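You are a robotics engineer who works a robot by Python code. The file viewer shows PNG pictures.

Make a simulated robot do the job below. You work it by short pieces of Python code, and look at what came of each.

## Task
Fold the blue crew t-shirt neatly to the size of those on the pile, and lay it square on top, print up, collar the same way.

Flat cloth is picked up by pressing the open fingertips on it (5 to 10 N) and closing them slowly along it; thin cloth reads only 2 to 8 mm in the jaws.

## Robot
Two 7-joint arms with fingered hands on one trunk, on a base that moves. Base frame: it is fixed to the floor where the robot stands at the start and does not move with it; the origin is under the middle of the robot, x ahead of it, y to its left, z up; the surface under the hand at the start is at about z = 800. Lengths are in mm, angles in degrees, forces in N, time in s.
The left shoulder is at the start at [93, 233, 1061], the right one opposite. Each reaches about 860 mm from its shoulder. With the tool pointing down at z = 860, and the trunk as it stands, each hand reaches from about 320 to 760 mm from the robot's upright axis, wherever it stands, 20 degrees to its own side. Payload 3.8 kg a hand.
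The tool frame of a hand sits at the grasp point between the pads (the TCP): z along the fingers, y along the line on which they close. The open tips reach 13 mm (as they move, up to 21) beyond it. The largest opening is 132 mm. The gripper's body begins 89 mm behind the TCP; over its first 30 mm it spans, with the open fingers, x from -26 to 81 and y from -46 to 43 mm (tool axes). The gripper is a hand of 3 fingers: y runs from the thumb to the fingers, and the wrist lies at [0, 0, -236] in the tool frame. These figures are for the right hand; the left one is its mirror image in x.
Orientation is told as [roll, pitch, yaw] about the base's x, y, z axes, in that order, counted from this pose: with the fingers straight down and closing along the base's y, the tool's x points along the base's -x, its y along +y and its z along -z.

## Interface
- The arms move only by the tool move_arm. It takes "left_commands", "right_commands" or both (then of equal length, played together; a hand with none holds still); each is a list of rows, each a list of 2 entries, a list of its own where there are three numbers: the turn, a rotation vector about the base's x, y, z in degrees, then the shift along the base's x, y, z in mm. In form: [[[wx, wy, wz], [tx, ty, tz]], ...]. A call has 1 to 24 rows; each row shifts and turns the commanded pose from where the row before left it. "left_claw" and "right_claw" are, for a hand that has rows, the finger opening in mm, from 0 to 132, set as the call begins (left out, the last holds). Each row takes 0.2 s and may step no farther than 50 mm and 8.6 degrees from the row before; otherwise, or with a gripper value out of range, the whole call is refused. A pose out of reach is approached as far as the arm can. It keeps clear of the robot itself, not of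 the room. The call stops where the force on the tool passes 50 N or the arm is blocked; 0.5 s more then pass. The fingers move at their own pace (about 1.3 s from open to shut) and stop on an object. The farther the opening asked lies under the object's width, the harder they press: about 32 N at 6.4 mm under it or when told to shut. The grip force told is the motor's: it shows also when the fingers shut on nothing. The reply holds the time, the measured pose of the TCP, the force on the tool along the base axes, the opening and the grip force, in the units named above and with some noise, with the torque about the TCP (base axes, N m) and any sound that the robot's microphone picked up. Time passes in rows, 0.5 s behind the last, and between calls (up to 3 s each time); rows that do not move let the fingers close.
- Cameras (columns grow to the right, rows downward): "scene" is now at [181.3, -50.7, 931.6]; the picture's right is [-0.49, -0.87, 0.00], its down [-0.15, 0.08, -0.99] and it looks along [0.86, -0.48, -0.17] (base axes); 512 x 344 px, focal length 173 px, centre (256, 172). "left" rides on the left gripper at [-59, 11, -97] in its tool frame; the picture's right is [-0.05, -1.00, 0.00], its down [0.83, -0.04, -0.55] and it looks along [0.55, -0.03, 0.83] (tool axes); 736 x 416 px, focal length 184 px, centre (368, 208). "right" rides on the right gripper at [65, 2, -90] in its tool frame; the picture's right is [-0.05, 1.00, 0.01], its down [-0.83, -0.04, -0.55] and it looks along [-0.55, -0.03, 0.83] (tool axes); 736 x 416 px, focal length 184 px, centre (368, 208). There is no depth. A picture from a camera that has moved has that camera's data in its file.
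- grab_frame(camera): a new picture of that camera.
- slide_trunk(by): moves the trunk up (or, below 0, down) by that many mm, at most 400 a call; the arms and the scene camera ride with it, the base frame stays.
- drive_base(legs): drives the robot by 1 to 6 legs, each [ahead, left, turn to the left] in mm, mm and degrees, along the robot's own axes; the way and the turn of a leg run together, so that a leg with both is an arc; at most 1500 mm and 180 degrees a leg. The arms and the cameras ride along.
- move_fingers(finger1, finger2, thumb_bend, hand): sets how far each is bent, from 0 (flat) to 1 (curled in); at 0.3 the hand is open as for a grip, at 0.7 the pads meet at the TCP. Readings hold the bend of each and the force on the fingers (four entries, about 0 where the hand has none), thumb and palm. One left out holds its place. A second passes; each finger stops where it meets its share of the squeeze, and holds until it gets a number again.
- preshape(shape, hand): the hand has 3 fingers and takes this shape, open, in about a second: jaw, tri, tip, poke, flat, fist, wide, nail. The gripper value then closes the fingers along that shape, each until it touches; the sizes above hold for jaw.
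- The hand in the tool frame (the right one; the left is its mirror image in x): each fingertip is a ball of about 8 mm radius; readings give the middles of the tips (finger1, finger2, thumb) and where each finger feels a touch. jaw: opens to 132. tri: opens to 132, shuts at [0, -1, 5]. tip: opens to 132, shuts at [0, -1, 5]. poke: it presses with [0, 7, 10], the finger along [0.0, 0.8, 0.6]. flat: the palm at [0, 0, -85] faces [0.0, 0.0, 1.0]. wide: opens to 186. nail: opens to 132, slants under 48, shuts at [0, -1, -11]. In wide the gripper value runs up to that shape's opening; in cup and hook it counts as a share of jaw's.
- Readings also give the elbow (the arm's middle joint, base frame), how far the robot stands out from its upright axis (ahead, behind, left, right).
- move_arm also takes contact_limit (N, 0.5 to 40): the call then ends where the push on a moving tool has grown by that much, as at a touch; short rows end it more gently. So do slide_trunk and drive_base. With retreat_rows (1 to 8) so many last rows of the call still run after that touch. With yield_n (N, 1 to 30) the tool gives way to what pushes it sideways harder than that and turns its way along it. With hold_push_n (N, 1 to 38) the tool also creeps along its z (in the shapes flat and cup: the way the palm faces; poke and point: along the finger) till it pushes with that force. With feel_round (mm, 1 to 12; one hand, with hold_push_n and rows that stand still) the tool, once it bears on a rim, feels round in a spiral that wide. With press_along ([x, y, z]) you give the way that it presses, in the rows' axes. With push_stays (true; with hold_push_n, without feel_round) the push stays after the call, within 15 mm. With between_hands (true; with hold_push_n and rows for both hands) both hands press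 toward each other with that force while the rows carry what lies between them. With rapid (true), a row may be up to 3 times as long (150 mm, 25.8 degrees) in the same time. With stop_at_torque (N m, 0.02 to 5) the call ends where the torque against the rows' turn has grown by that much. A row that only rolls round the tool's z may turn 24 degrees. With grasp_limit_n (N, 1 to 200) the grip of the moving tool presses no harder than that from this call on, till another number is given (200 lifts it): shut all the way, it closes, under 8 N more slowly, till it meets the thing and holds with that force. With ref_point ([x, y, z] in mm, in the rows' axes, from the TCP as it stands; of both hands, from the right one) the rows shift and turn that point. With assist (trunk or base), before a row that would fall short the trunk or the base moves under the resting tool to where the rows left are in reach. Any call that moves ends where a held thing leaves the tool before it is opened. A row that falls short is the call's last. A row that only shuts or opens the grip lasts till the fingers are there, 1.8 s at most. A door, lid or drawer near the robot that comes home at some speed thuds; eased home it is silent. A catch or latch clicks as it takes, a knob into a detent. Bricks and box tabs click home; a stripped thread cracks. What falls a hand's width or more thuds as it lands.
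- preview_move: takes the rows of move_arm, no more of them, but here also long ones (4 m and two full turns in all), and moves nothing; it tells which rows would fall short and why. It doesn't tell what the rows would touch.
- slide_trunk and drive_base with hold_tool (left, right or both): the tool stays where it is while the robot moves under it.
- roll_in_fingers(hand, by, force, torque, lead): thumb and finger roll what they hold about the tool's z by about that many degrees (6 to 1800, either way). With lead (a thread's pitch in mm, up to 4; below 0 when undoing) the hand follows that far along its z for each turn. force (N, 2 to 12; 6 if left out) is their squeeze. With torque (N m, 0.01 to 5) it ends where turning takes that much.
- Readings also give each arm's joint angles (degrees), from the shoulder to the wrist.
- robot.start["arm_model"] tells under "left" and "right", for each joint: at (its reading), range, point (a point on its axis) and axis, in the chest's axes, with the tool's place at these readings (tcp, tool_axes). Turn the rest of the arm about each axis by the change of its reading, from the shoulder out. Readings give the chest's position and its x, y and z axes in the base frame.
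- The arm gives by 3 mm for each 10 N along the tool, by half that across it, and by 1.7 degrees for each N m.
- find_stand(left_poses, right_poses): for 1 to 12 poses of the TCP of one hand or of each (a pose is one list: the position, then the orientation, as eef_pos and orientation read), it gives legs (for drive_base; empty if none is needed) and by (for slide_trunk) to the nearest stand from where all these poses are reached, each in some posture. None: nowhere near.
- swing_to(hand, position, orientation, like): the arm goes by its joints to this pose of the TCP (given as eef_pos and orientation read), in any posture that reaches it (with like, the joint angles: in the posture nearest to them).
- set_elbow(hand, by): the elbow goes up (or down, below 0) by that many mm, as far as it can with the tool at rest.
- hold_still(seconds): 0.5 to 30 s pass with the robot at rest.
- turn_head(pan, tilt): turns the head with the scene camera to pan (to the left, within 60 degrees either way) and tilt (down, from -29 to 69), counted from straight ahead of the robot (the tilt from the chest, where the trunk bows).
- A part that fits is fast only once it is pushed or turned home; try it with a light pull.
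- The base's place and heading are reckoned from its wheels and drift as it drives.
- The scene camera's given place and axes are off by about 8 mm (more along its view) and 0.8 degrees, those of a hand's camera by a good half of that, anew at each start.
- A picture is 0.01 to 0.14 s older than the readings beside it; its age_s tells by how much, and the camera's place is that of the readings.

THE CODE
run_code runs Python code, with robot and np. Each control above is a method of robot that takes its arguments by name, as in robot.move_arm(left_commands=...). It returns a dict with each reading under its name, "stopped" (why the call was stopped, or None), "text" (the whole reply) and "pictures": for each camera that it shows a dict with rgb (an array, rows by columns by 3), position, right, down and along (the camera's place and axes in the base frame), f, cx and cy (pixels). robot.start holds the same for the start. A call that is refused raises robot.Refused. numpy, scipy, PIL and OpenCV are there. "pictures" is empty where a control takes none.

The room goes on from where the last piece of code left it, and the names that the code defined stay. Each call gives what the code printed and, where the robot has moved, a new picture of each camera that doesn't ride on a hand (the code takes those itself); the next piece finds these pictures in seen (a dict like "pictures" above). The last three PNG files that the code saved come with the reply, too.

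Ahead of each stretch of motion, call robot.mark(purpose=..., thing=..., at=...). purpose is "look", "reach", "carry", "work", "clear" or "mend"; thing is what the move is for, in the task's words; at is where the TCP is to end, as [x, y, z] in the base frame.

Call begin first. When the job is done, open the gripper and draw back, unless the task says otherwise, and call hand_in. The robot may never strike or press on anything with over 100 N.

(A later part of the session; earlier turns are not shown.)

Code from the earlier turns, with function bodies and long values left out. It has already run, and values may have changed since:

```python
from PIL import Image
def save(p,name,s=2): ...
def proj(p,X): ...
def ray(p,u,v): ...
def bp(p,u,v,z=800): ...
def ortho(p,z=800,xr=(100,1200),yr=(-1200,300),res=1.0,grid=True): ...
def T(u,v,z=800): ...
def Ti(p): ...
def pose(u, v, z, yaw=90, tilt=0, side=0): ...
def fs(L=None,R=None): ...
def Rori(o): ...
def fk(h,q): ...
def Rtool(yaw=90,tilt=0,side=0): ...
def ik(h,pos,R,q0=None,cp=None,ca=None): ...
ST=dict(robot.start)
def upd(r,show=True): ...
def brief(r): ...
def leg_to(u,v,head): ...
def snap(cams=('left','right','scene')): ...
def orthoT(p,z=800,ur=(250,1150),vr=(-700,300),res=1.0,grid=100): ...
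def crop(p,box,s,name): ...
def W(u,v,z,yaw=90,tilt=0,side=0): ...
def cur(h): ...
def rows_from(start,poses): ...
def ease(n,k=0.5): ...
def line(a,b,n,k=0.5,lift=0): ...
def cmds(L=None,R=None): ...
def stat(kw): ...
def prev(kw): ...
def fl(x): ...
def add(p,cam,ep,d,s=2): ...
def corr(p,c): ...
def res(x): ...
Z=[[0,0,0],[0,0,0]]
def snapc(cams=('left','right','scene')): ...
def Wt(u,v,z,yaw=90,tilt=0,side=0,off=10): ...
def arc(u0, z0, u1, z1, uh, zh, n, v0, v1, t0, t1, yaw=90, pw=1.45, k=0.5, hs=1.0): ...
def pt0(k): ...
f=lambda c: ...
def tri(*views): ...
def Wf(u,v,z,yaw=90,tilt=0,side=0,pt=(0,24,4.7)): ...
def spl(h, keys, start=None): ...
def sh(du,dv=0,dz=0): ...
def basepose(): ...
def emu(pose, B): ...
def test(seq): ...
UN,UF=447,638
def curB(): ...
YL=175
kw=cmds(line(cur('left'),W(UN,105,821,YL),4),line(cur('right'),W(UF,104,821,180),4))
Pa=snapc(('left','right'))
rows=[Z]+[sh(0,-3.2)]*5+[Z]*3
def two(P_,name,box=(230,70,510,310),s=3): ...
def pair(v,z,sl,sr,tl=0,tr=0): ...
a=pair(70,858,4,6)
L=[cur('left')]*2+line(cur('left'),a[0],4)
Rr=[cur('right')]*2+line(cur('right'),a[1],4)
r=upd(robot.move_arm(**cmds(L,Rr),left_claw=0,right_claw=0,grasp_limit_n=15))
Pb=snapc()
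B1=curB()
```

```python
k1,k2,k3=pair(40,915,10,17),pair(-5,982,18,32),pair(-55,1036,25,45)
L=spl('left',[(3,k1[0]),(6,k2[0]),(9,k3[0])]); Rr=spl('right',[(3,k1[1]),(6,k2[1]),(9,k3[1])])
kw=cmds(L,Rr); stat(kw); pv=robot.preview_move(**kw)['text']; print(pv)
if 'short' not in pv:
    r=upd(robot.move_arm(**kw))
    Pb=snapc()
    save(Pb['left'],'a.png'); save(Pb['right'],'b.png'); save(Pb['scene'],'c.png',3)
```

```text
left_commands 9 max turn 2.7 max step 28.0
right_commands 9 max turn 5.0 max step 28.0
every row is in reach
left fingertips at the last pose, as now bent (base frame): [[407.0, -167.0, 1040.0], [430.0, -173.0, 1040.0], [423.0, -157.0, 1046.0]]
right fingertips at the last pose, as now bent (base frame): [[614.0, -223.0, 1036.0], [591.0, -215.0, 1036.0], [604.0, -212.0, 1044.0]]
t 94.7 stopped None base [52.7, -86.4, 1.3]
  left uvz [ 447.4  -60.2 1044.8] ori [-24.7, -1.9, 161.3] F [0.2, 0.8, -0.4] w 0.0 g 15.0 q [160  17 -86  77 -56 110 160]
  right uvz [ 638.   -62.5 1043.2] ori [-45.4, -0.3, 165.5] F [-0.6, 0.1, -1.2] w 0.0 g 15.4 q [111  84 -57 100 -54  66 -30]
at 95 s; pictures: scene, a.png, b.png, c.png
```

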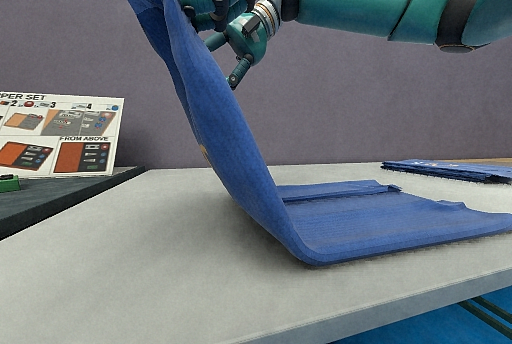

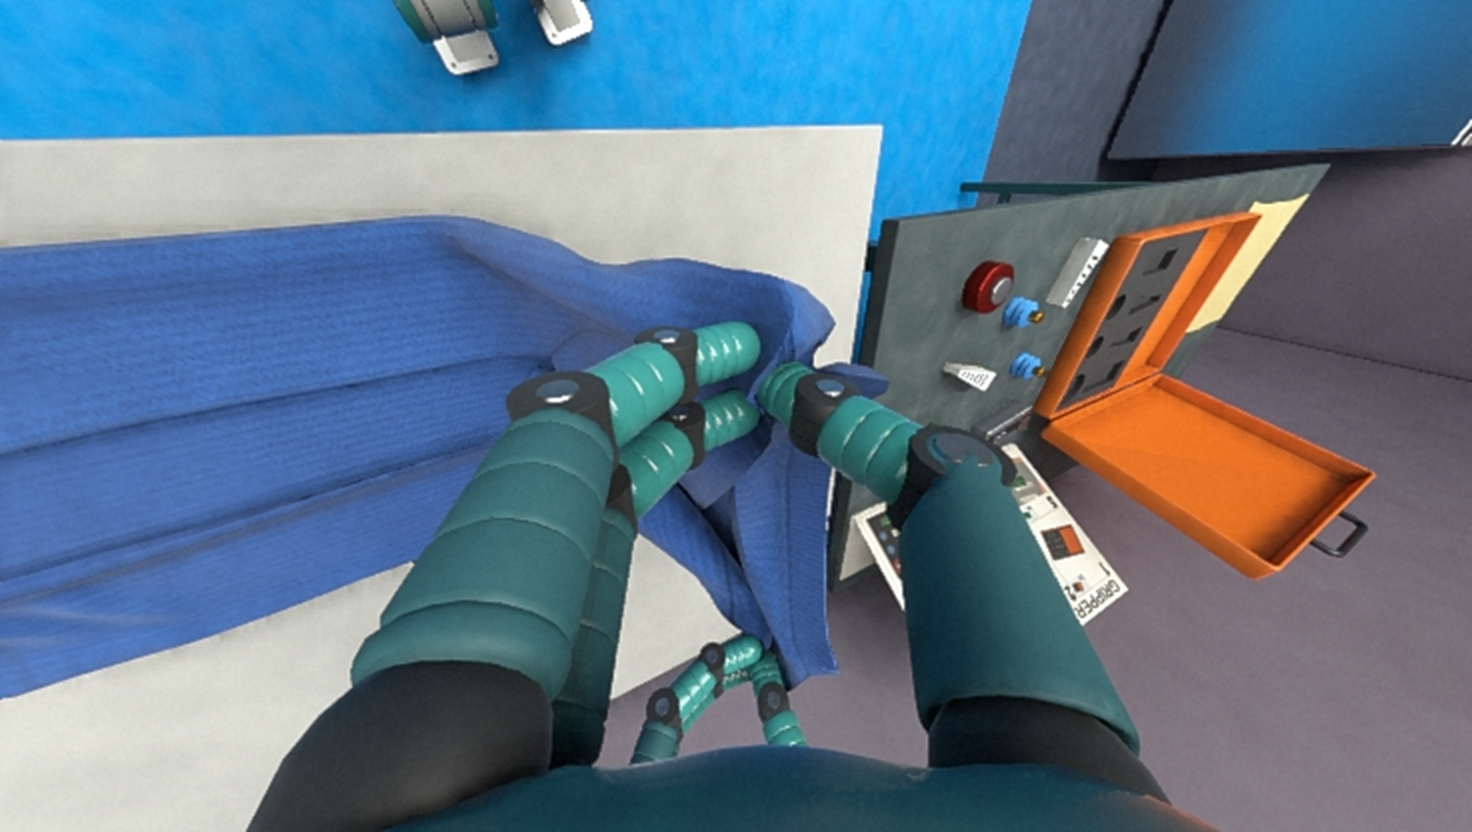

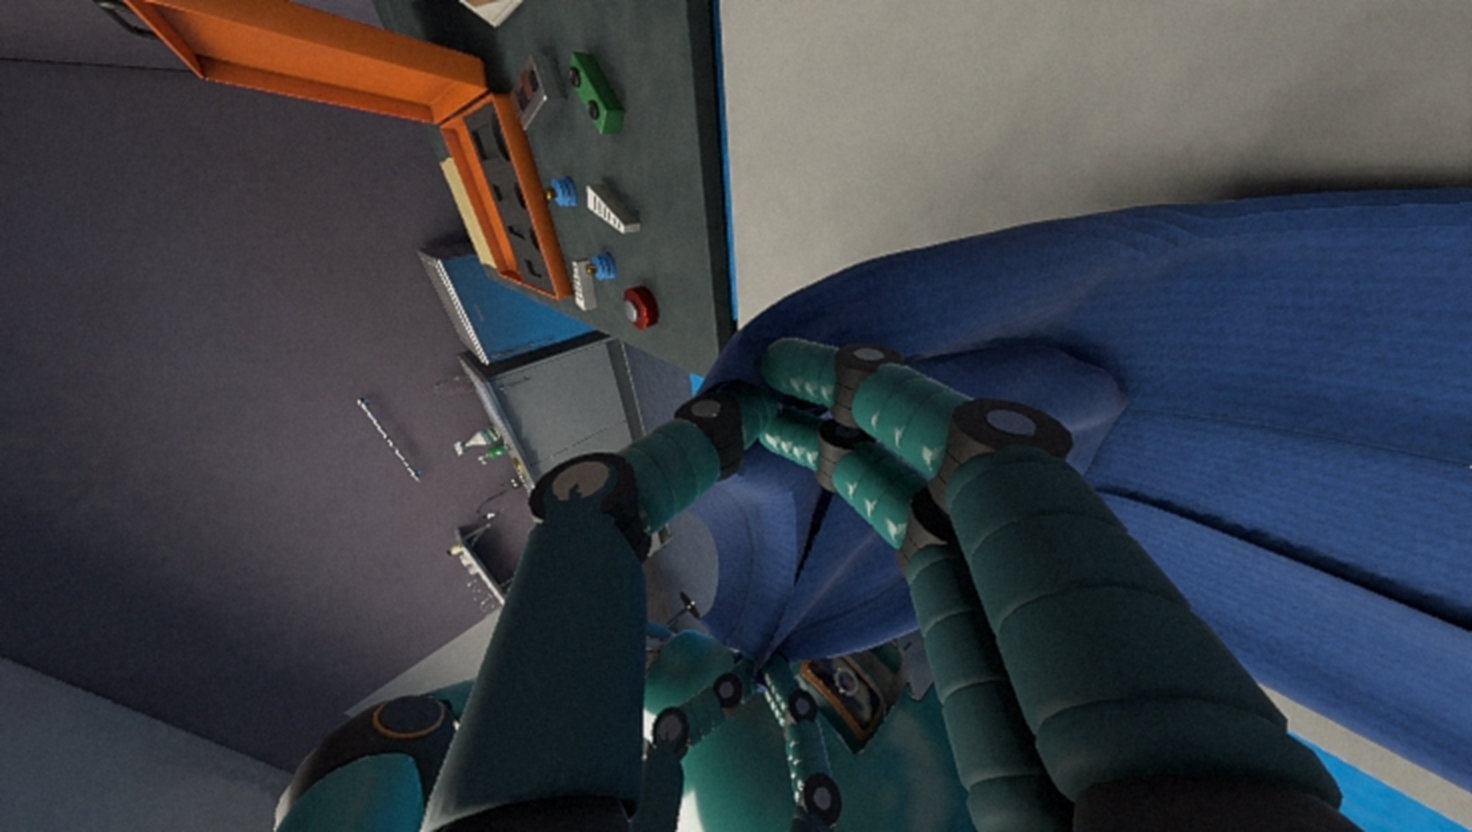

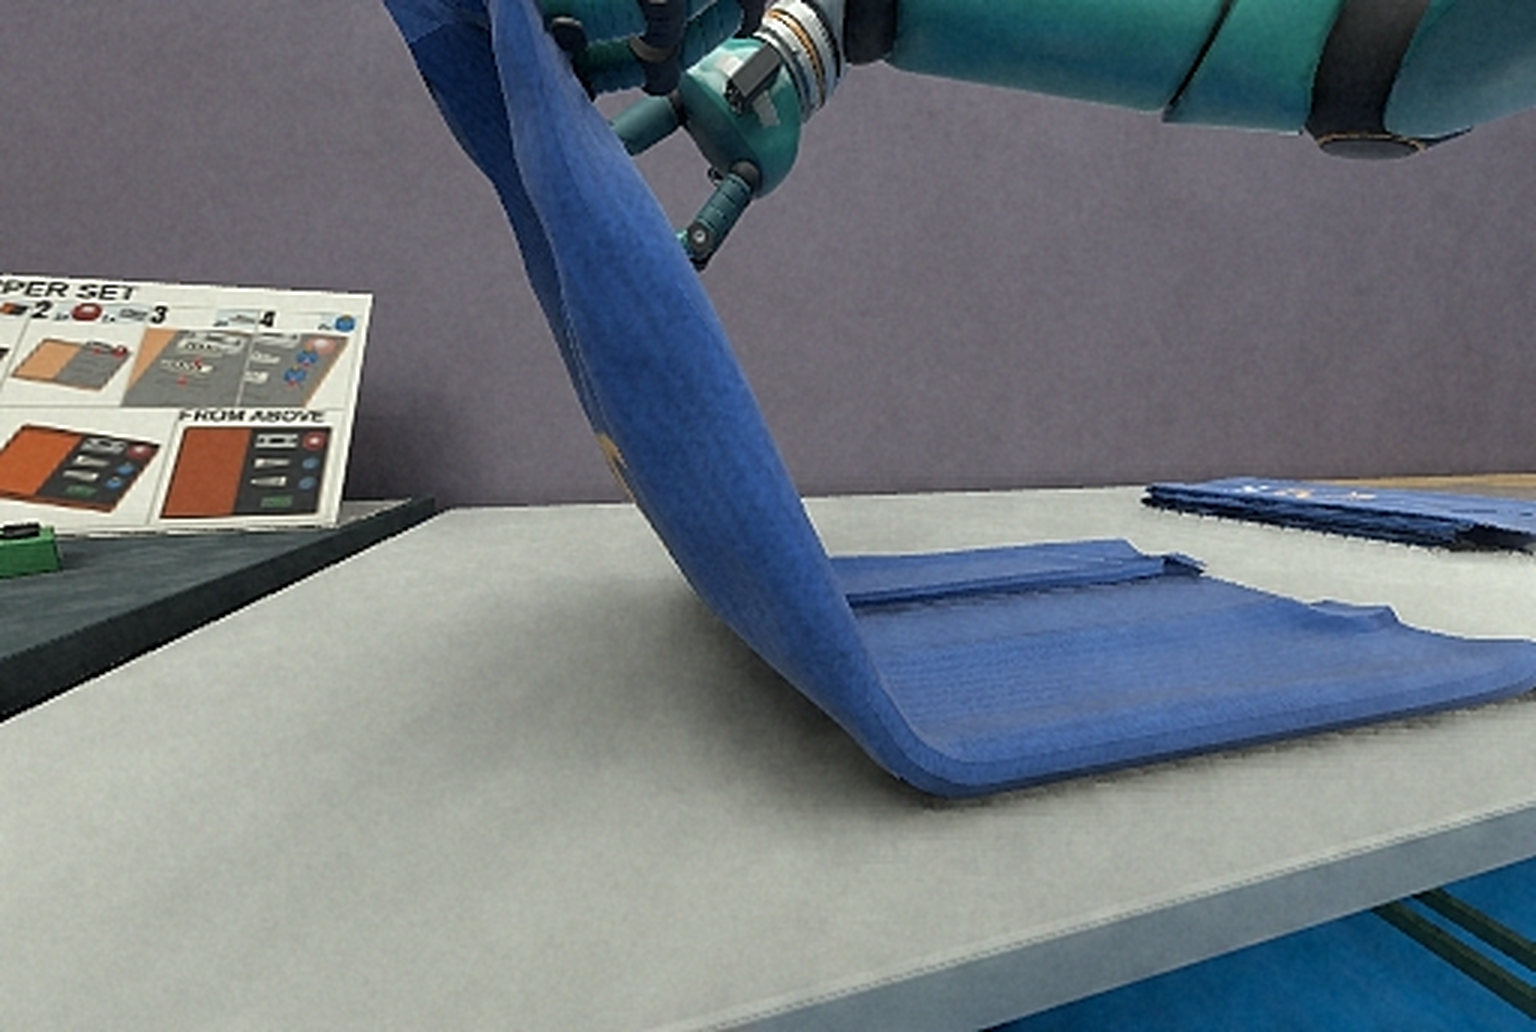

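```python
leg=leg_to(72,-440,ST['robot x, y, heading'][2]); print(leg)
r=upd(robot.drive_base(legs=[leg],hold_tool='both'))
print(curB())
Pb=snapc()
save(Pb['scene'],'a.png',3)
Image.fromarray(np.vstack([orthoT(Pb[c],z=806,ur=(330,750),vr=(-620,220),res=0.65,grid=50) for c in('left','right')])).save('b.png')
Image.fromarray(orthoT(Pb['scene'],z=806,ur=(330,750),vr=(-620,220),res=0.65,grid=50)).save('c.png')
```

```text
[-99.7032661519034, -355.58037255050203, 0.0]
t 103.6 stopped None base [-38.6, -445.6, 1.1]
  left uvz [ 447.7  -61.1 1044.9] ori [-24.7, -2.2, 161.1] F [0.3, 0.6, -0.2] w 0.0 g 15.9 q [150  75 -92 110 -75 112 131]
  right uvz [ 637.9  -64.3 1042.6] ori [-45.3, -0.2, 165.3] F [-0.8, 0.3, -0.4] w 0.0 g 15.1 q [132  20 -68  41 -68  62 -25]
(np.float64(72.65875283694909), np.float64(-441.32757180599896), 15.4)
at 104 s; pictures: scene, a.png, b.png, c.png
```

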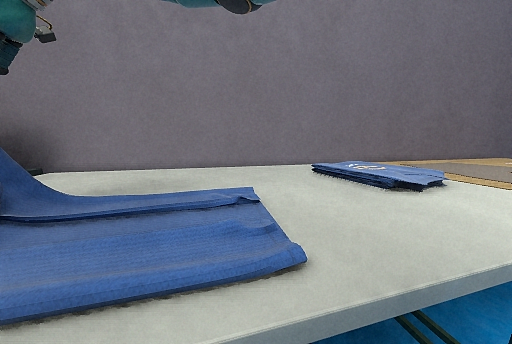

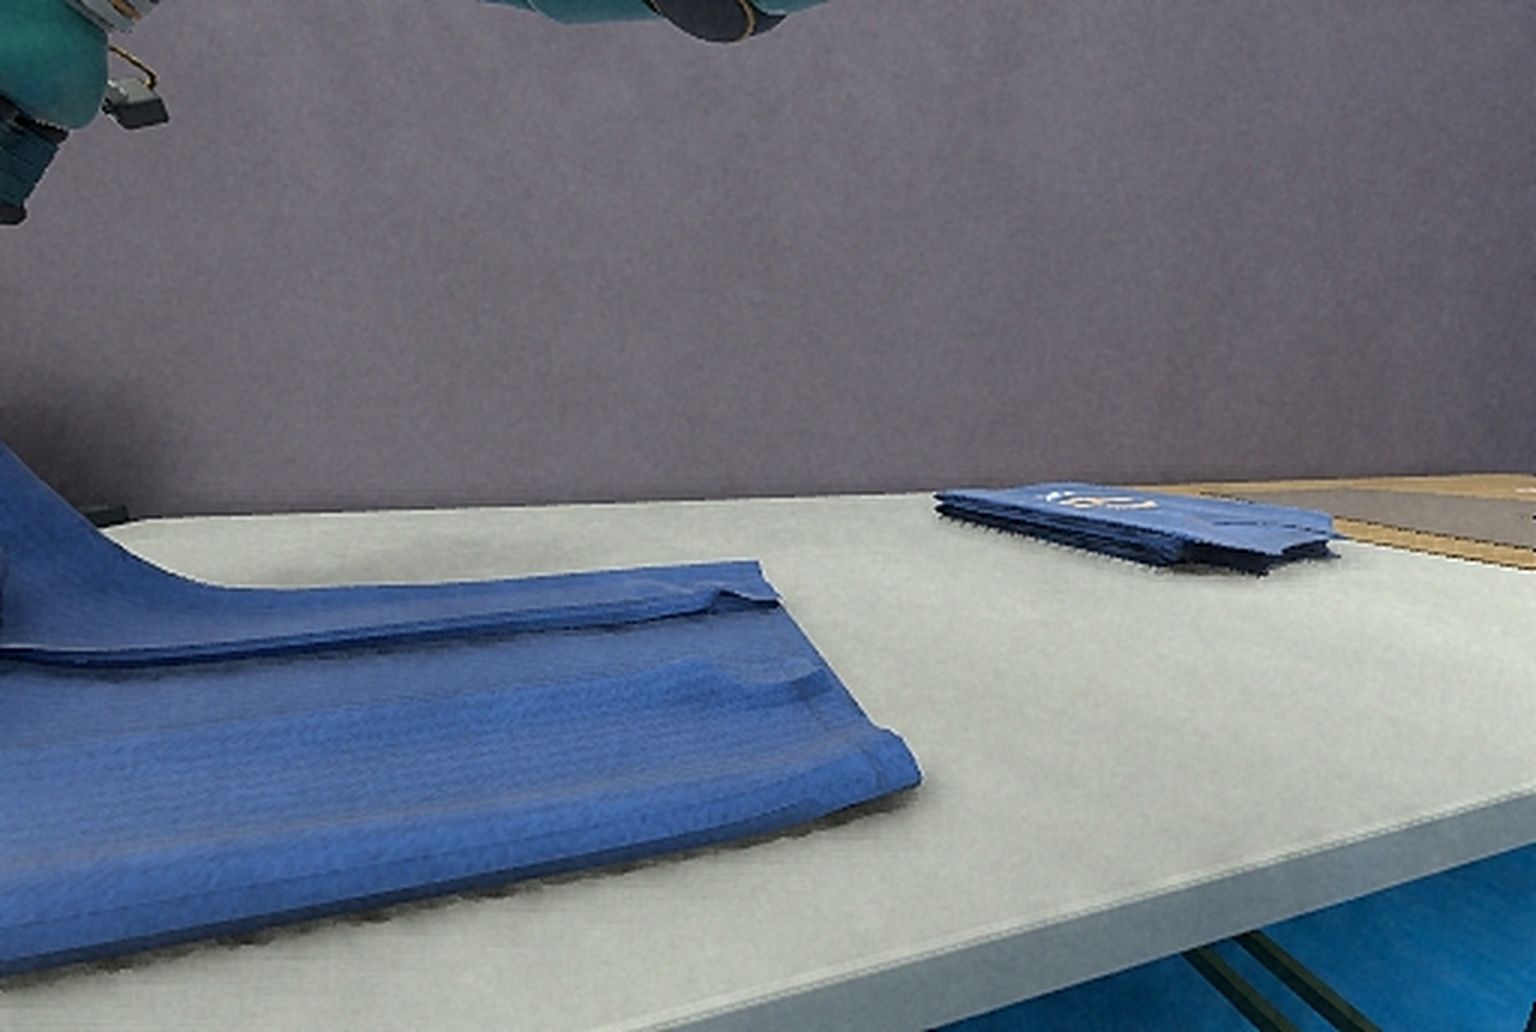

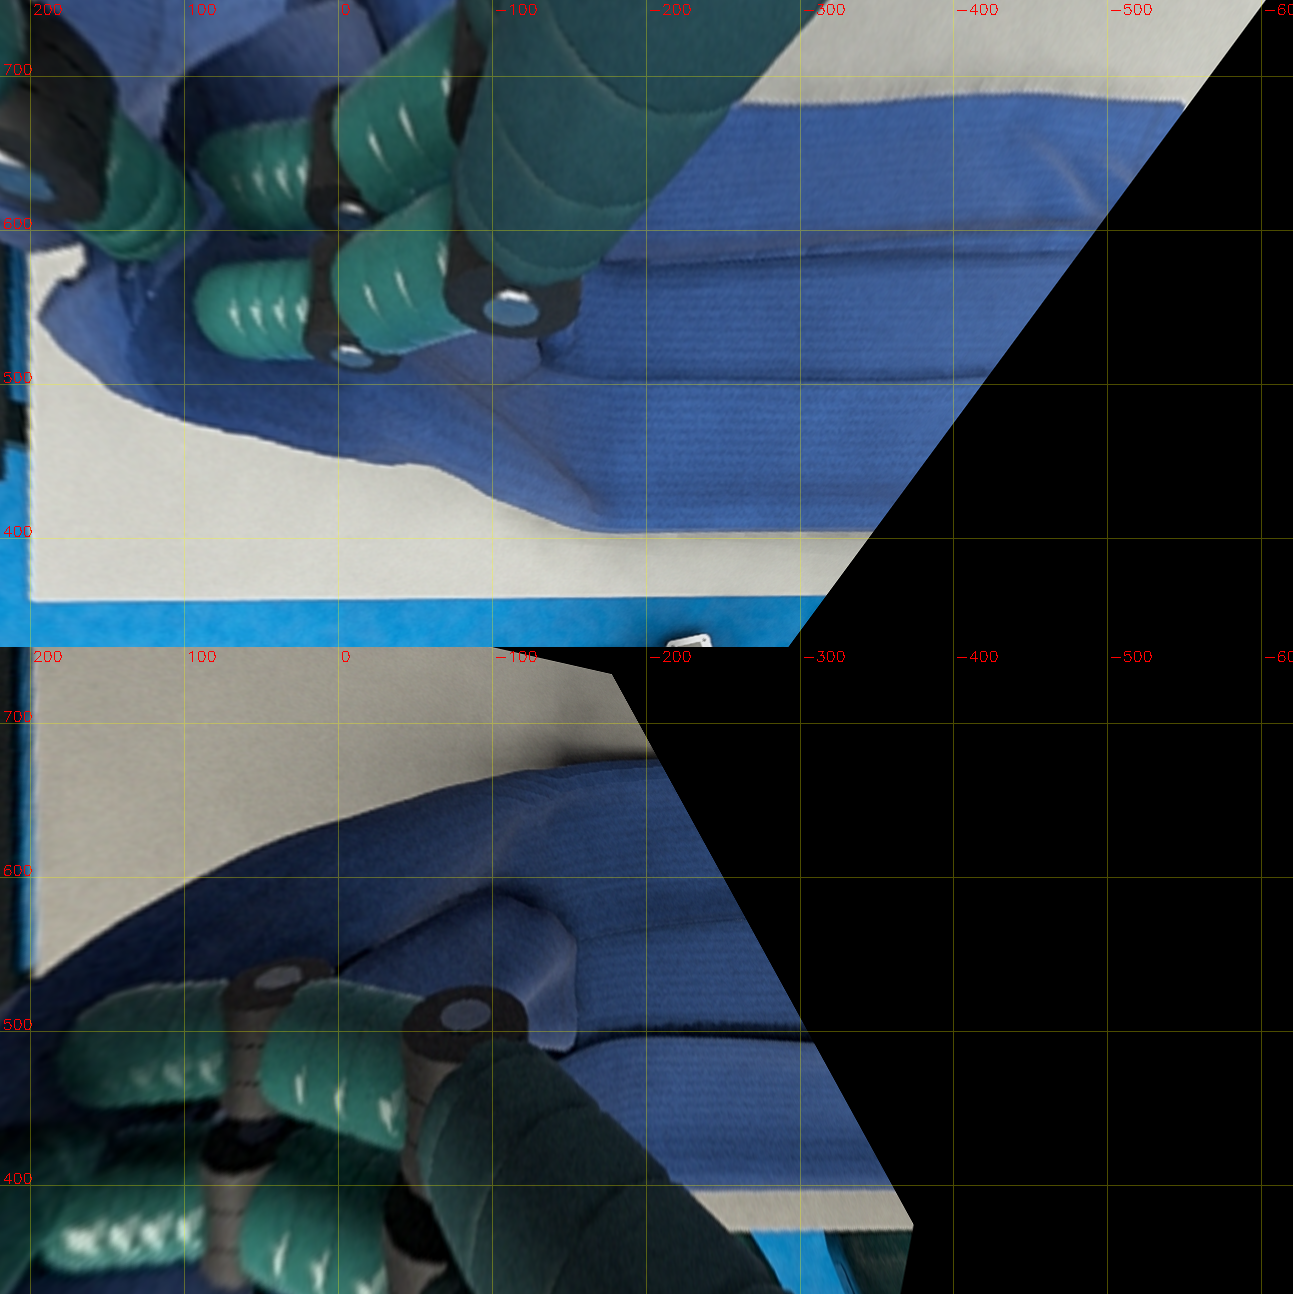

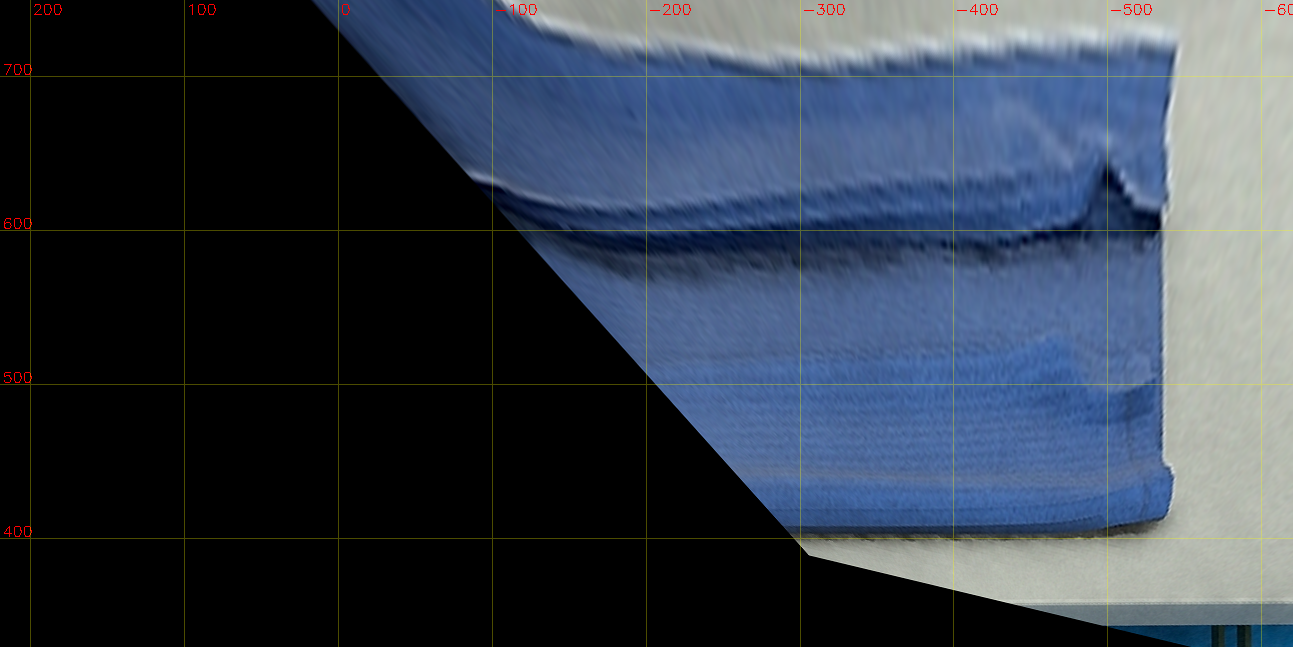

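```python
UN,UF=446,637
path=[(-100,1058,26,45),(-170,1076,29,45),(-245,1058,32,45),(-312,1003,36,45),(-373,942,40,45),(-428,889,43,45),(-466,854,45,45),(-486,836,45,45)]
L=[pair(*k)[0] for k in path]; Rr=[pair(*k)[1] for k in path]
kw=cmds(L,Rr); stat(kw); pv=robot.preview_move(**kw)['text']; print(pv)
if 'short' not in pv:
    r=upd(robot.move_arm(**kw,rapid=True))
    Pb=snapc()
    save(Pb['left'],'a.png'); save(Pb['right'],'b.png'); save(Pb['scene'],'c.png',3)
```

```text
left_commands 8 max turn 4.0 max step 87.4
right_commands 8 max turn 0.5 max step 86.7
every row is in reach
left fingertips at the last pose, as now bent (base frame): [[299.0, -584.0, 838.0], [322.0, -590.0, 838.0], [314.0, -577.0, 849.0]]
right fingertips at the last pose, as now bent (base frame): [[507.0, -639.0, 836.0], [484.0, -632.0, 836.0], [497.0, -629.0, 845.0]]
t 106.1 stopped None base [-38.6, -445.6, 1.1]
  left uvz [ 445.1 -493.2  843.4] ori [-45.0, -3.3, 162.4] F [-0.2, 1.5, -0.1] w 0.0 g 15.2 q [ 149  -20 -108   51  -59  108  158]
  right uvz [ 637.2 -492.9  843.4] ori [-45.1, 0.1, 165.7] F [-0.8, 0.6, -0.2] w 0.0 g 14.8 q [ 84  90 -61 107 -54  46 -53]
at 106 s; pictures: scene, a.png, b.png, c.png
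```

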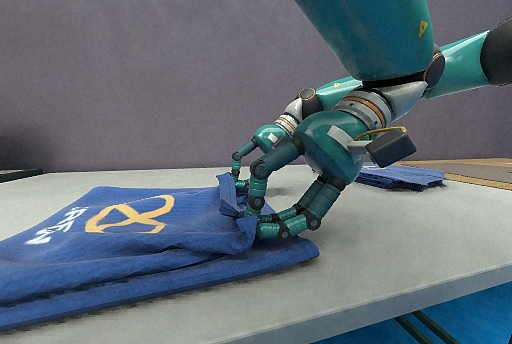

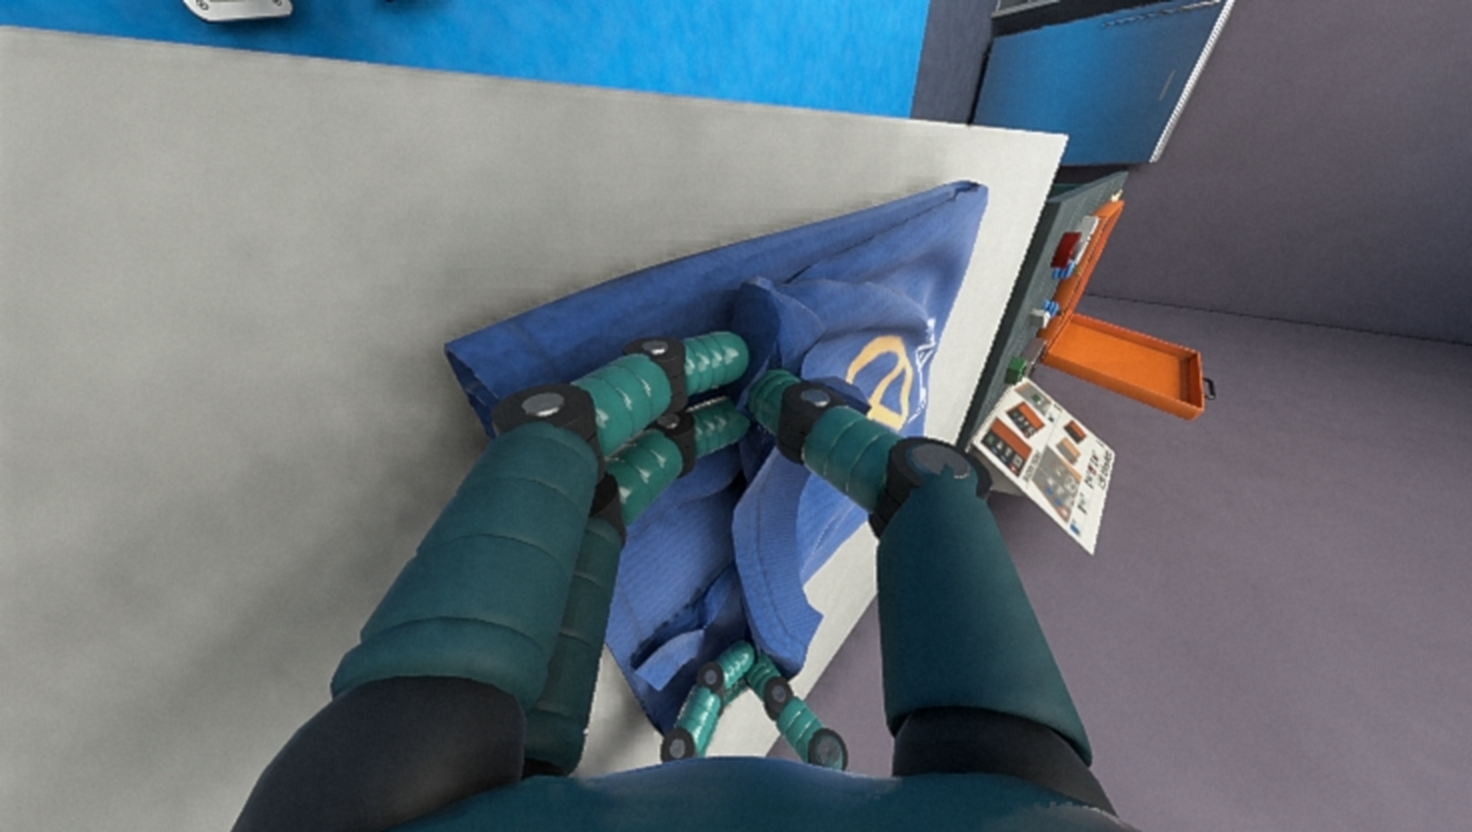

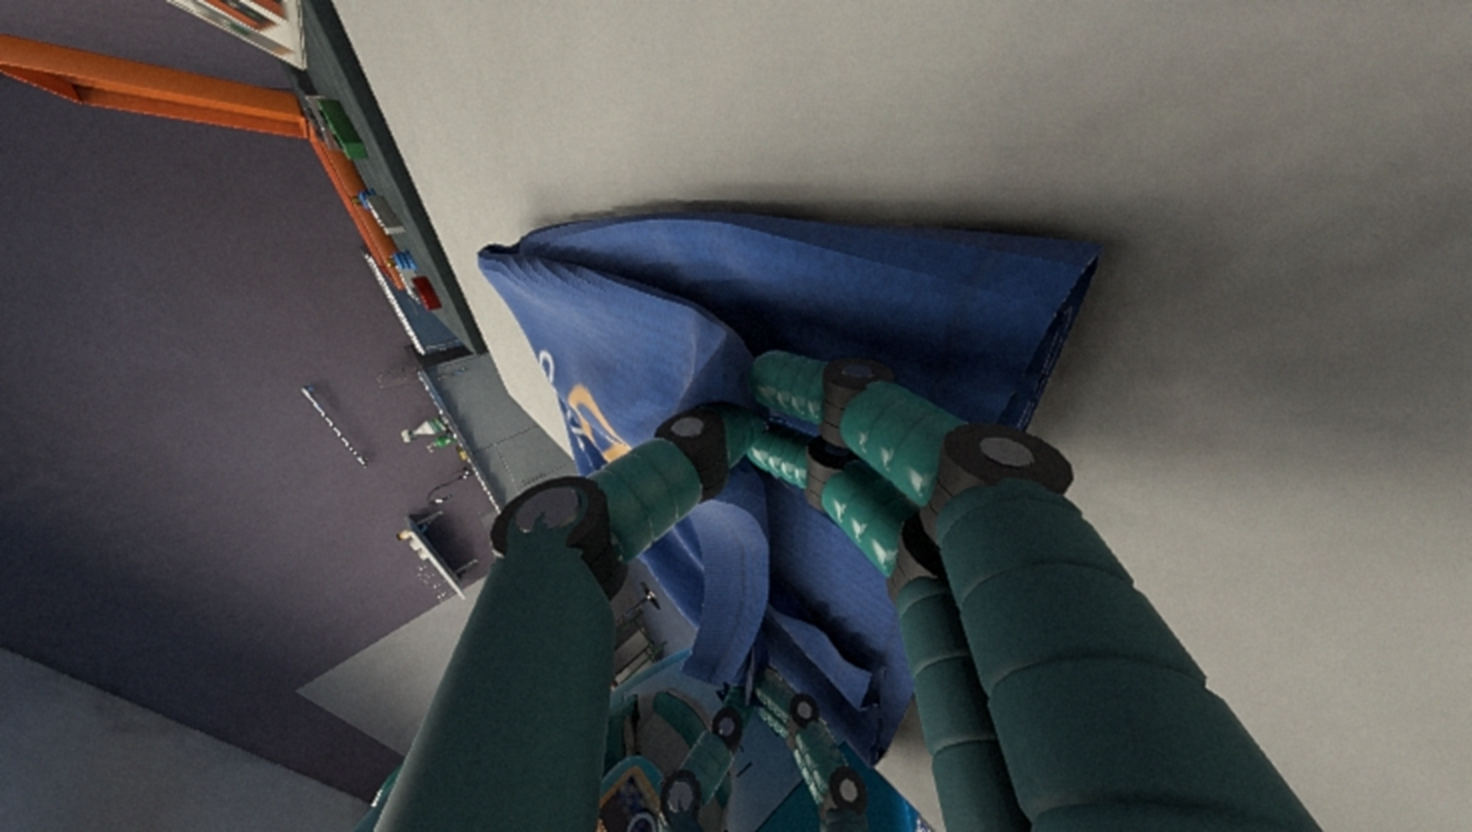

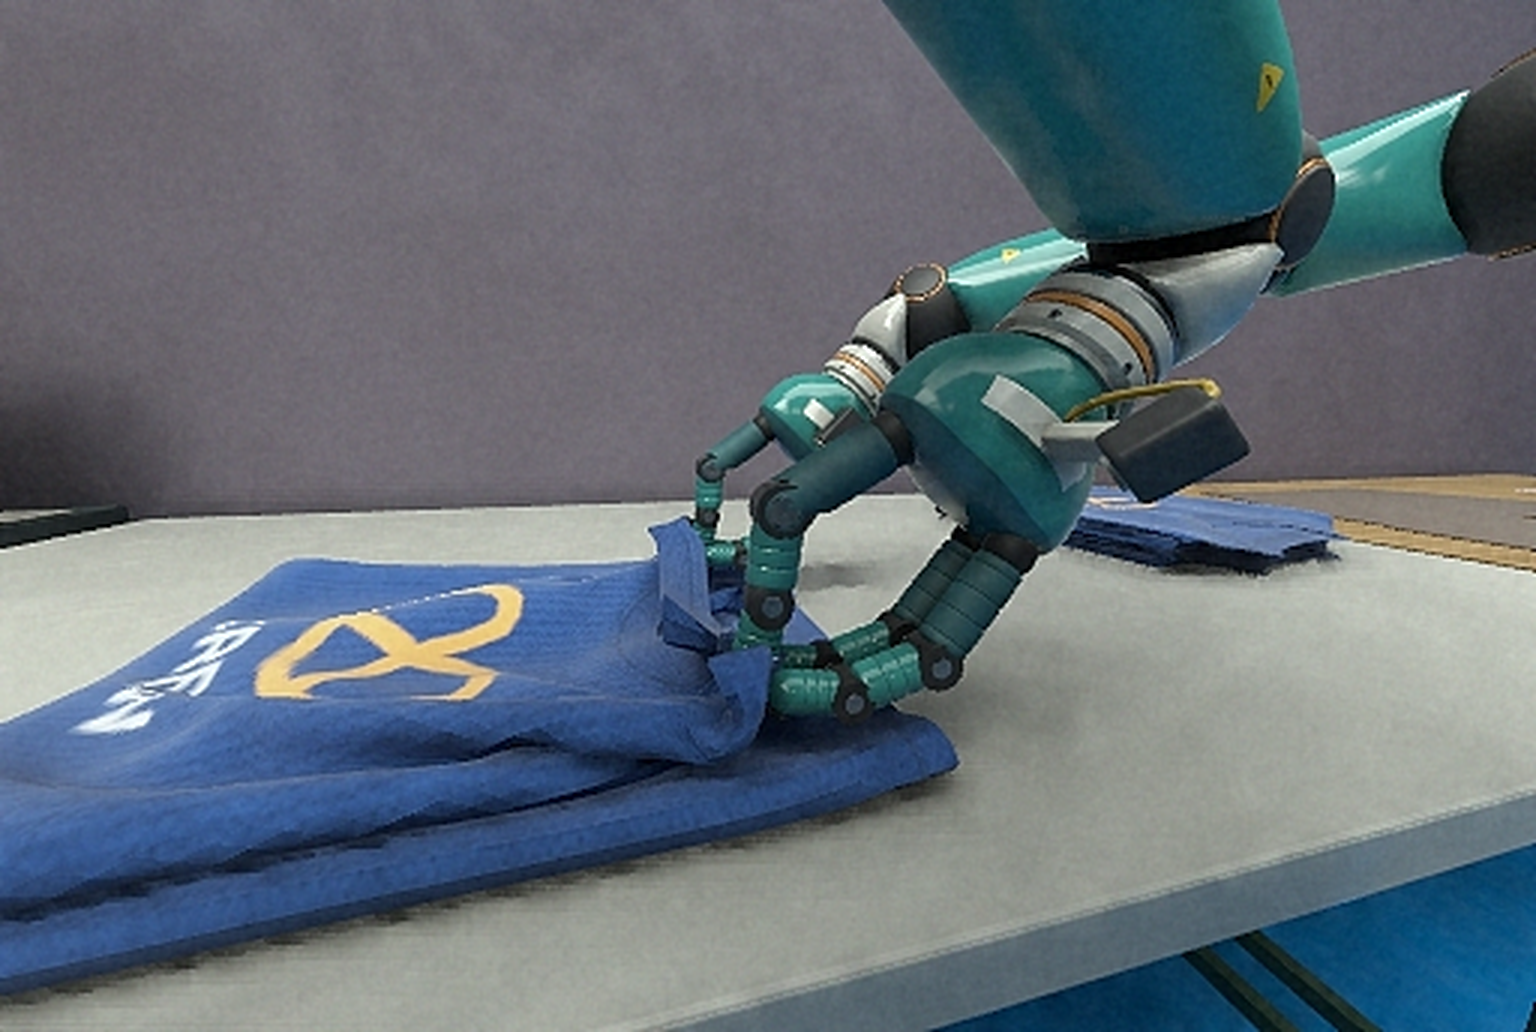

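```python
Image.fromarray(np.hstack([orthoT(Pb[c],z=815,ur=(330,750),vr=(-600,-130),res=0.6,grid=50) for c in('left','right')])).save('a.png')
ll,rr,sc=Pb['left'],Pb['right'],Pb['scene']
print('far fold corner',tri((rr,480/2,258/2),(sc,290/3,562/3)))
for z in(806,815,825): print(z,'near fold corner',np.round(Ti(bp(ll,986/2,187/2,z))),'far',np.round(Ti(bp(rr,480/2,256/2,z))),'hem near',np.round(Ti(bp(ll,444/2,346/2,z))),'hem far',np.round(Ti(bp(rr,1102/2,245/2,z))))
print('far collar point',tri((ll,822/2,617/2),(sc,648/3,528/3)))
print('near collar point',tri((rr,682/2,672/2),(sc,662/3,640/3)))
```

```text
far fold corner (array([ 652.6, -219.2,  842.8]), array([0.6, 0.6]))
806 near fold corner [ 406. -132.  806.] far [631. -38. 806.] hem near [ 419. -553.  806.] hem far [ 682. -547.  806.]
815 near fold corner [ 405. -167.  815.] far [636. -83. 815.] hem near [ 416. -554.  815.] hem far [ 683. -547.  815.]
825 near fold corner [ 403. -206.  825.] far [ 643. -134.  825.] hem near [ 413. -555.  825.] hem far [ 684. -548.  825.]
far collar point (array([ 617.8, -445. ,  863.5]), array([0.6, 0.6]))
near collar point (array([ 426.1, -445.1,  866.3]), array([2., 2.]))
at 106 s; pictures: a.png
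```

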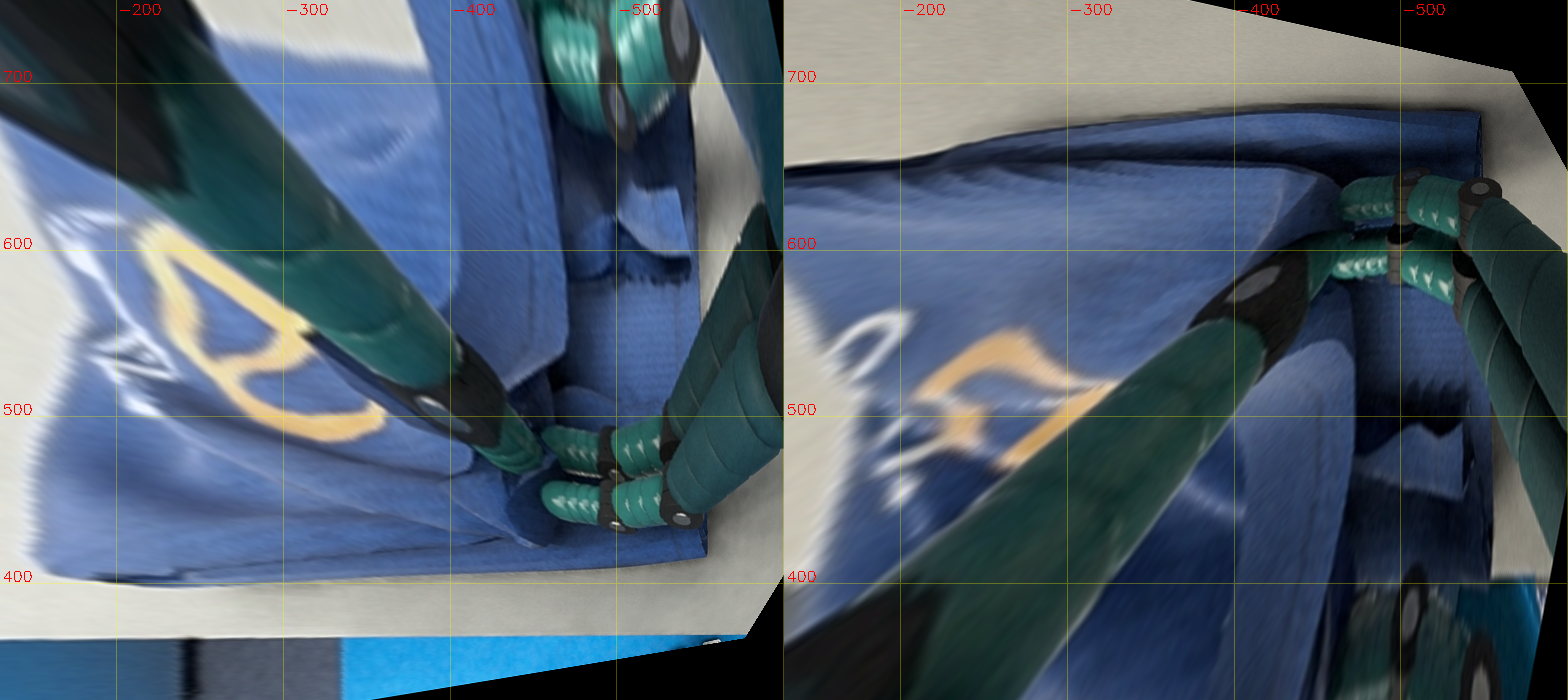

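```python
a=pair(-500,831,41,43)
kw=cmds(line(cur('left'),a[0],3),line(cur('right'),a[1],3)); pv=robot.preview_move(**kw)['text']; print(pv)
if 'short' not in pv:
    r=upd(robot.move_arm(**kw))
    robot.mark(purpose='clear',thing='blue crew t-shirt',at=fl(T(620,-478,895)))
    L=spl('left',[(2,W(446,-511,855,YL,0,31)),(4,W(448,-519,884,YL,0,18)),(8,W(464,-474,895,YL-3,0,0))])
    Rr=spl('right',[(2,W(637,-511,855,180,0,32)),(4,W(635,-519,884,180,0,18)),(8,W(620,-474,895,180,0,0))])
    kw=cmds(L,Rr); stat(kw); pv=robot.preview_move(**kw)['text']; print(pv)
    if 'short' not in pv:
        r=upd(robot.move_arm(**kw,left_claw=96,right_claw=96))
    Pb=snapc()
    save(Pb['left'],'a.png'); save(Pb['right'],'b.png'); save(Pb['scene'],'c.png',3)
```

```text
every row is in reach
left fingertips at the last pose, as now bent (base frame): [[297.0, -597.0, 834.0], [320.0, -603.0, 834.0], [312.0, -590.0, 843.0]]
right fingertips at the last pose, as now bent (base frame): [[503.0, -653.0, 831.0], [480.0, -646.0, 831.0], [493.0, -643.0, 839.0]]
t 107.7 stopped None base [-38.6, -445.7, 1.1]
  left uvz [ 447.2 -506.3  838.4] ori [-40.6, -3.4, 161.6] F [-0.1, 0.7, -0.3] w 0.0 g 15.4 q [ 149  -19 -106   50  -60  106  158]
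  right uvz [ 637.1 -506.7  837.6] ori [-42.9, 0.0, 165.7] F [-0.2, 0.5, 0.0] w 0.0 g 15.0 q [ 84  91 -62 107 -55  48 -53]
left_commands 8 max turn 6.5 max step 20.0
right_commands 8 max turn 7.0 max step 19.9
every row is in reach
left fingertips at the last pose, as now bent (base frame): [[320.0, -572.0, 891.0], [343.0, -579.0, 891.0], [337.0, -563.0, 891.0]]
right fingertips at the last pose, as now bent (base frame): [[494.0, -621.0, 891.0], [471.0, -614.0, 890.0], [485.0, -608.0, 892.0]]
t 109.8 stopped None base [-38.5, -445.6, 1.1]
  left uvz [ 463.5 -473.5  894.6] ori [-0.1, 0.0, 157.8] F [-0.4, 0.2, 0.3] w 95.2 g 0.0 q [147  23 -93  94 -63  73 162]
  right uvz [ 619.5 -474.5  895.7] ori [0.0, 0.0, 165.7] F [-0.6, -0.2, -0.4] w 93.0 g 0.1 q [116  68 -72 102 -80  93 -14]
at 110 s; pictures: scene, a.png, b.png, c.png
```

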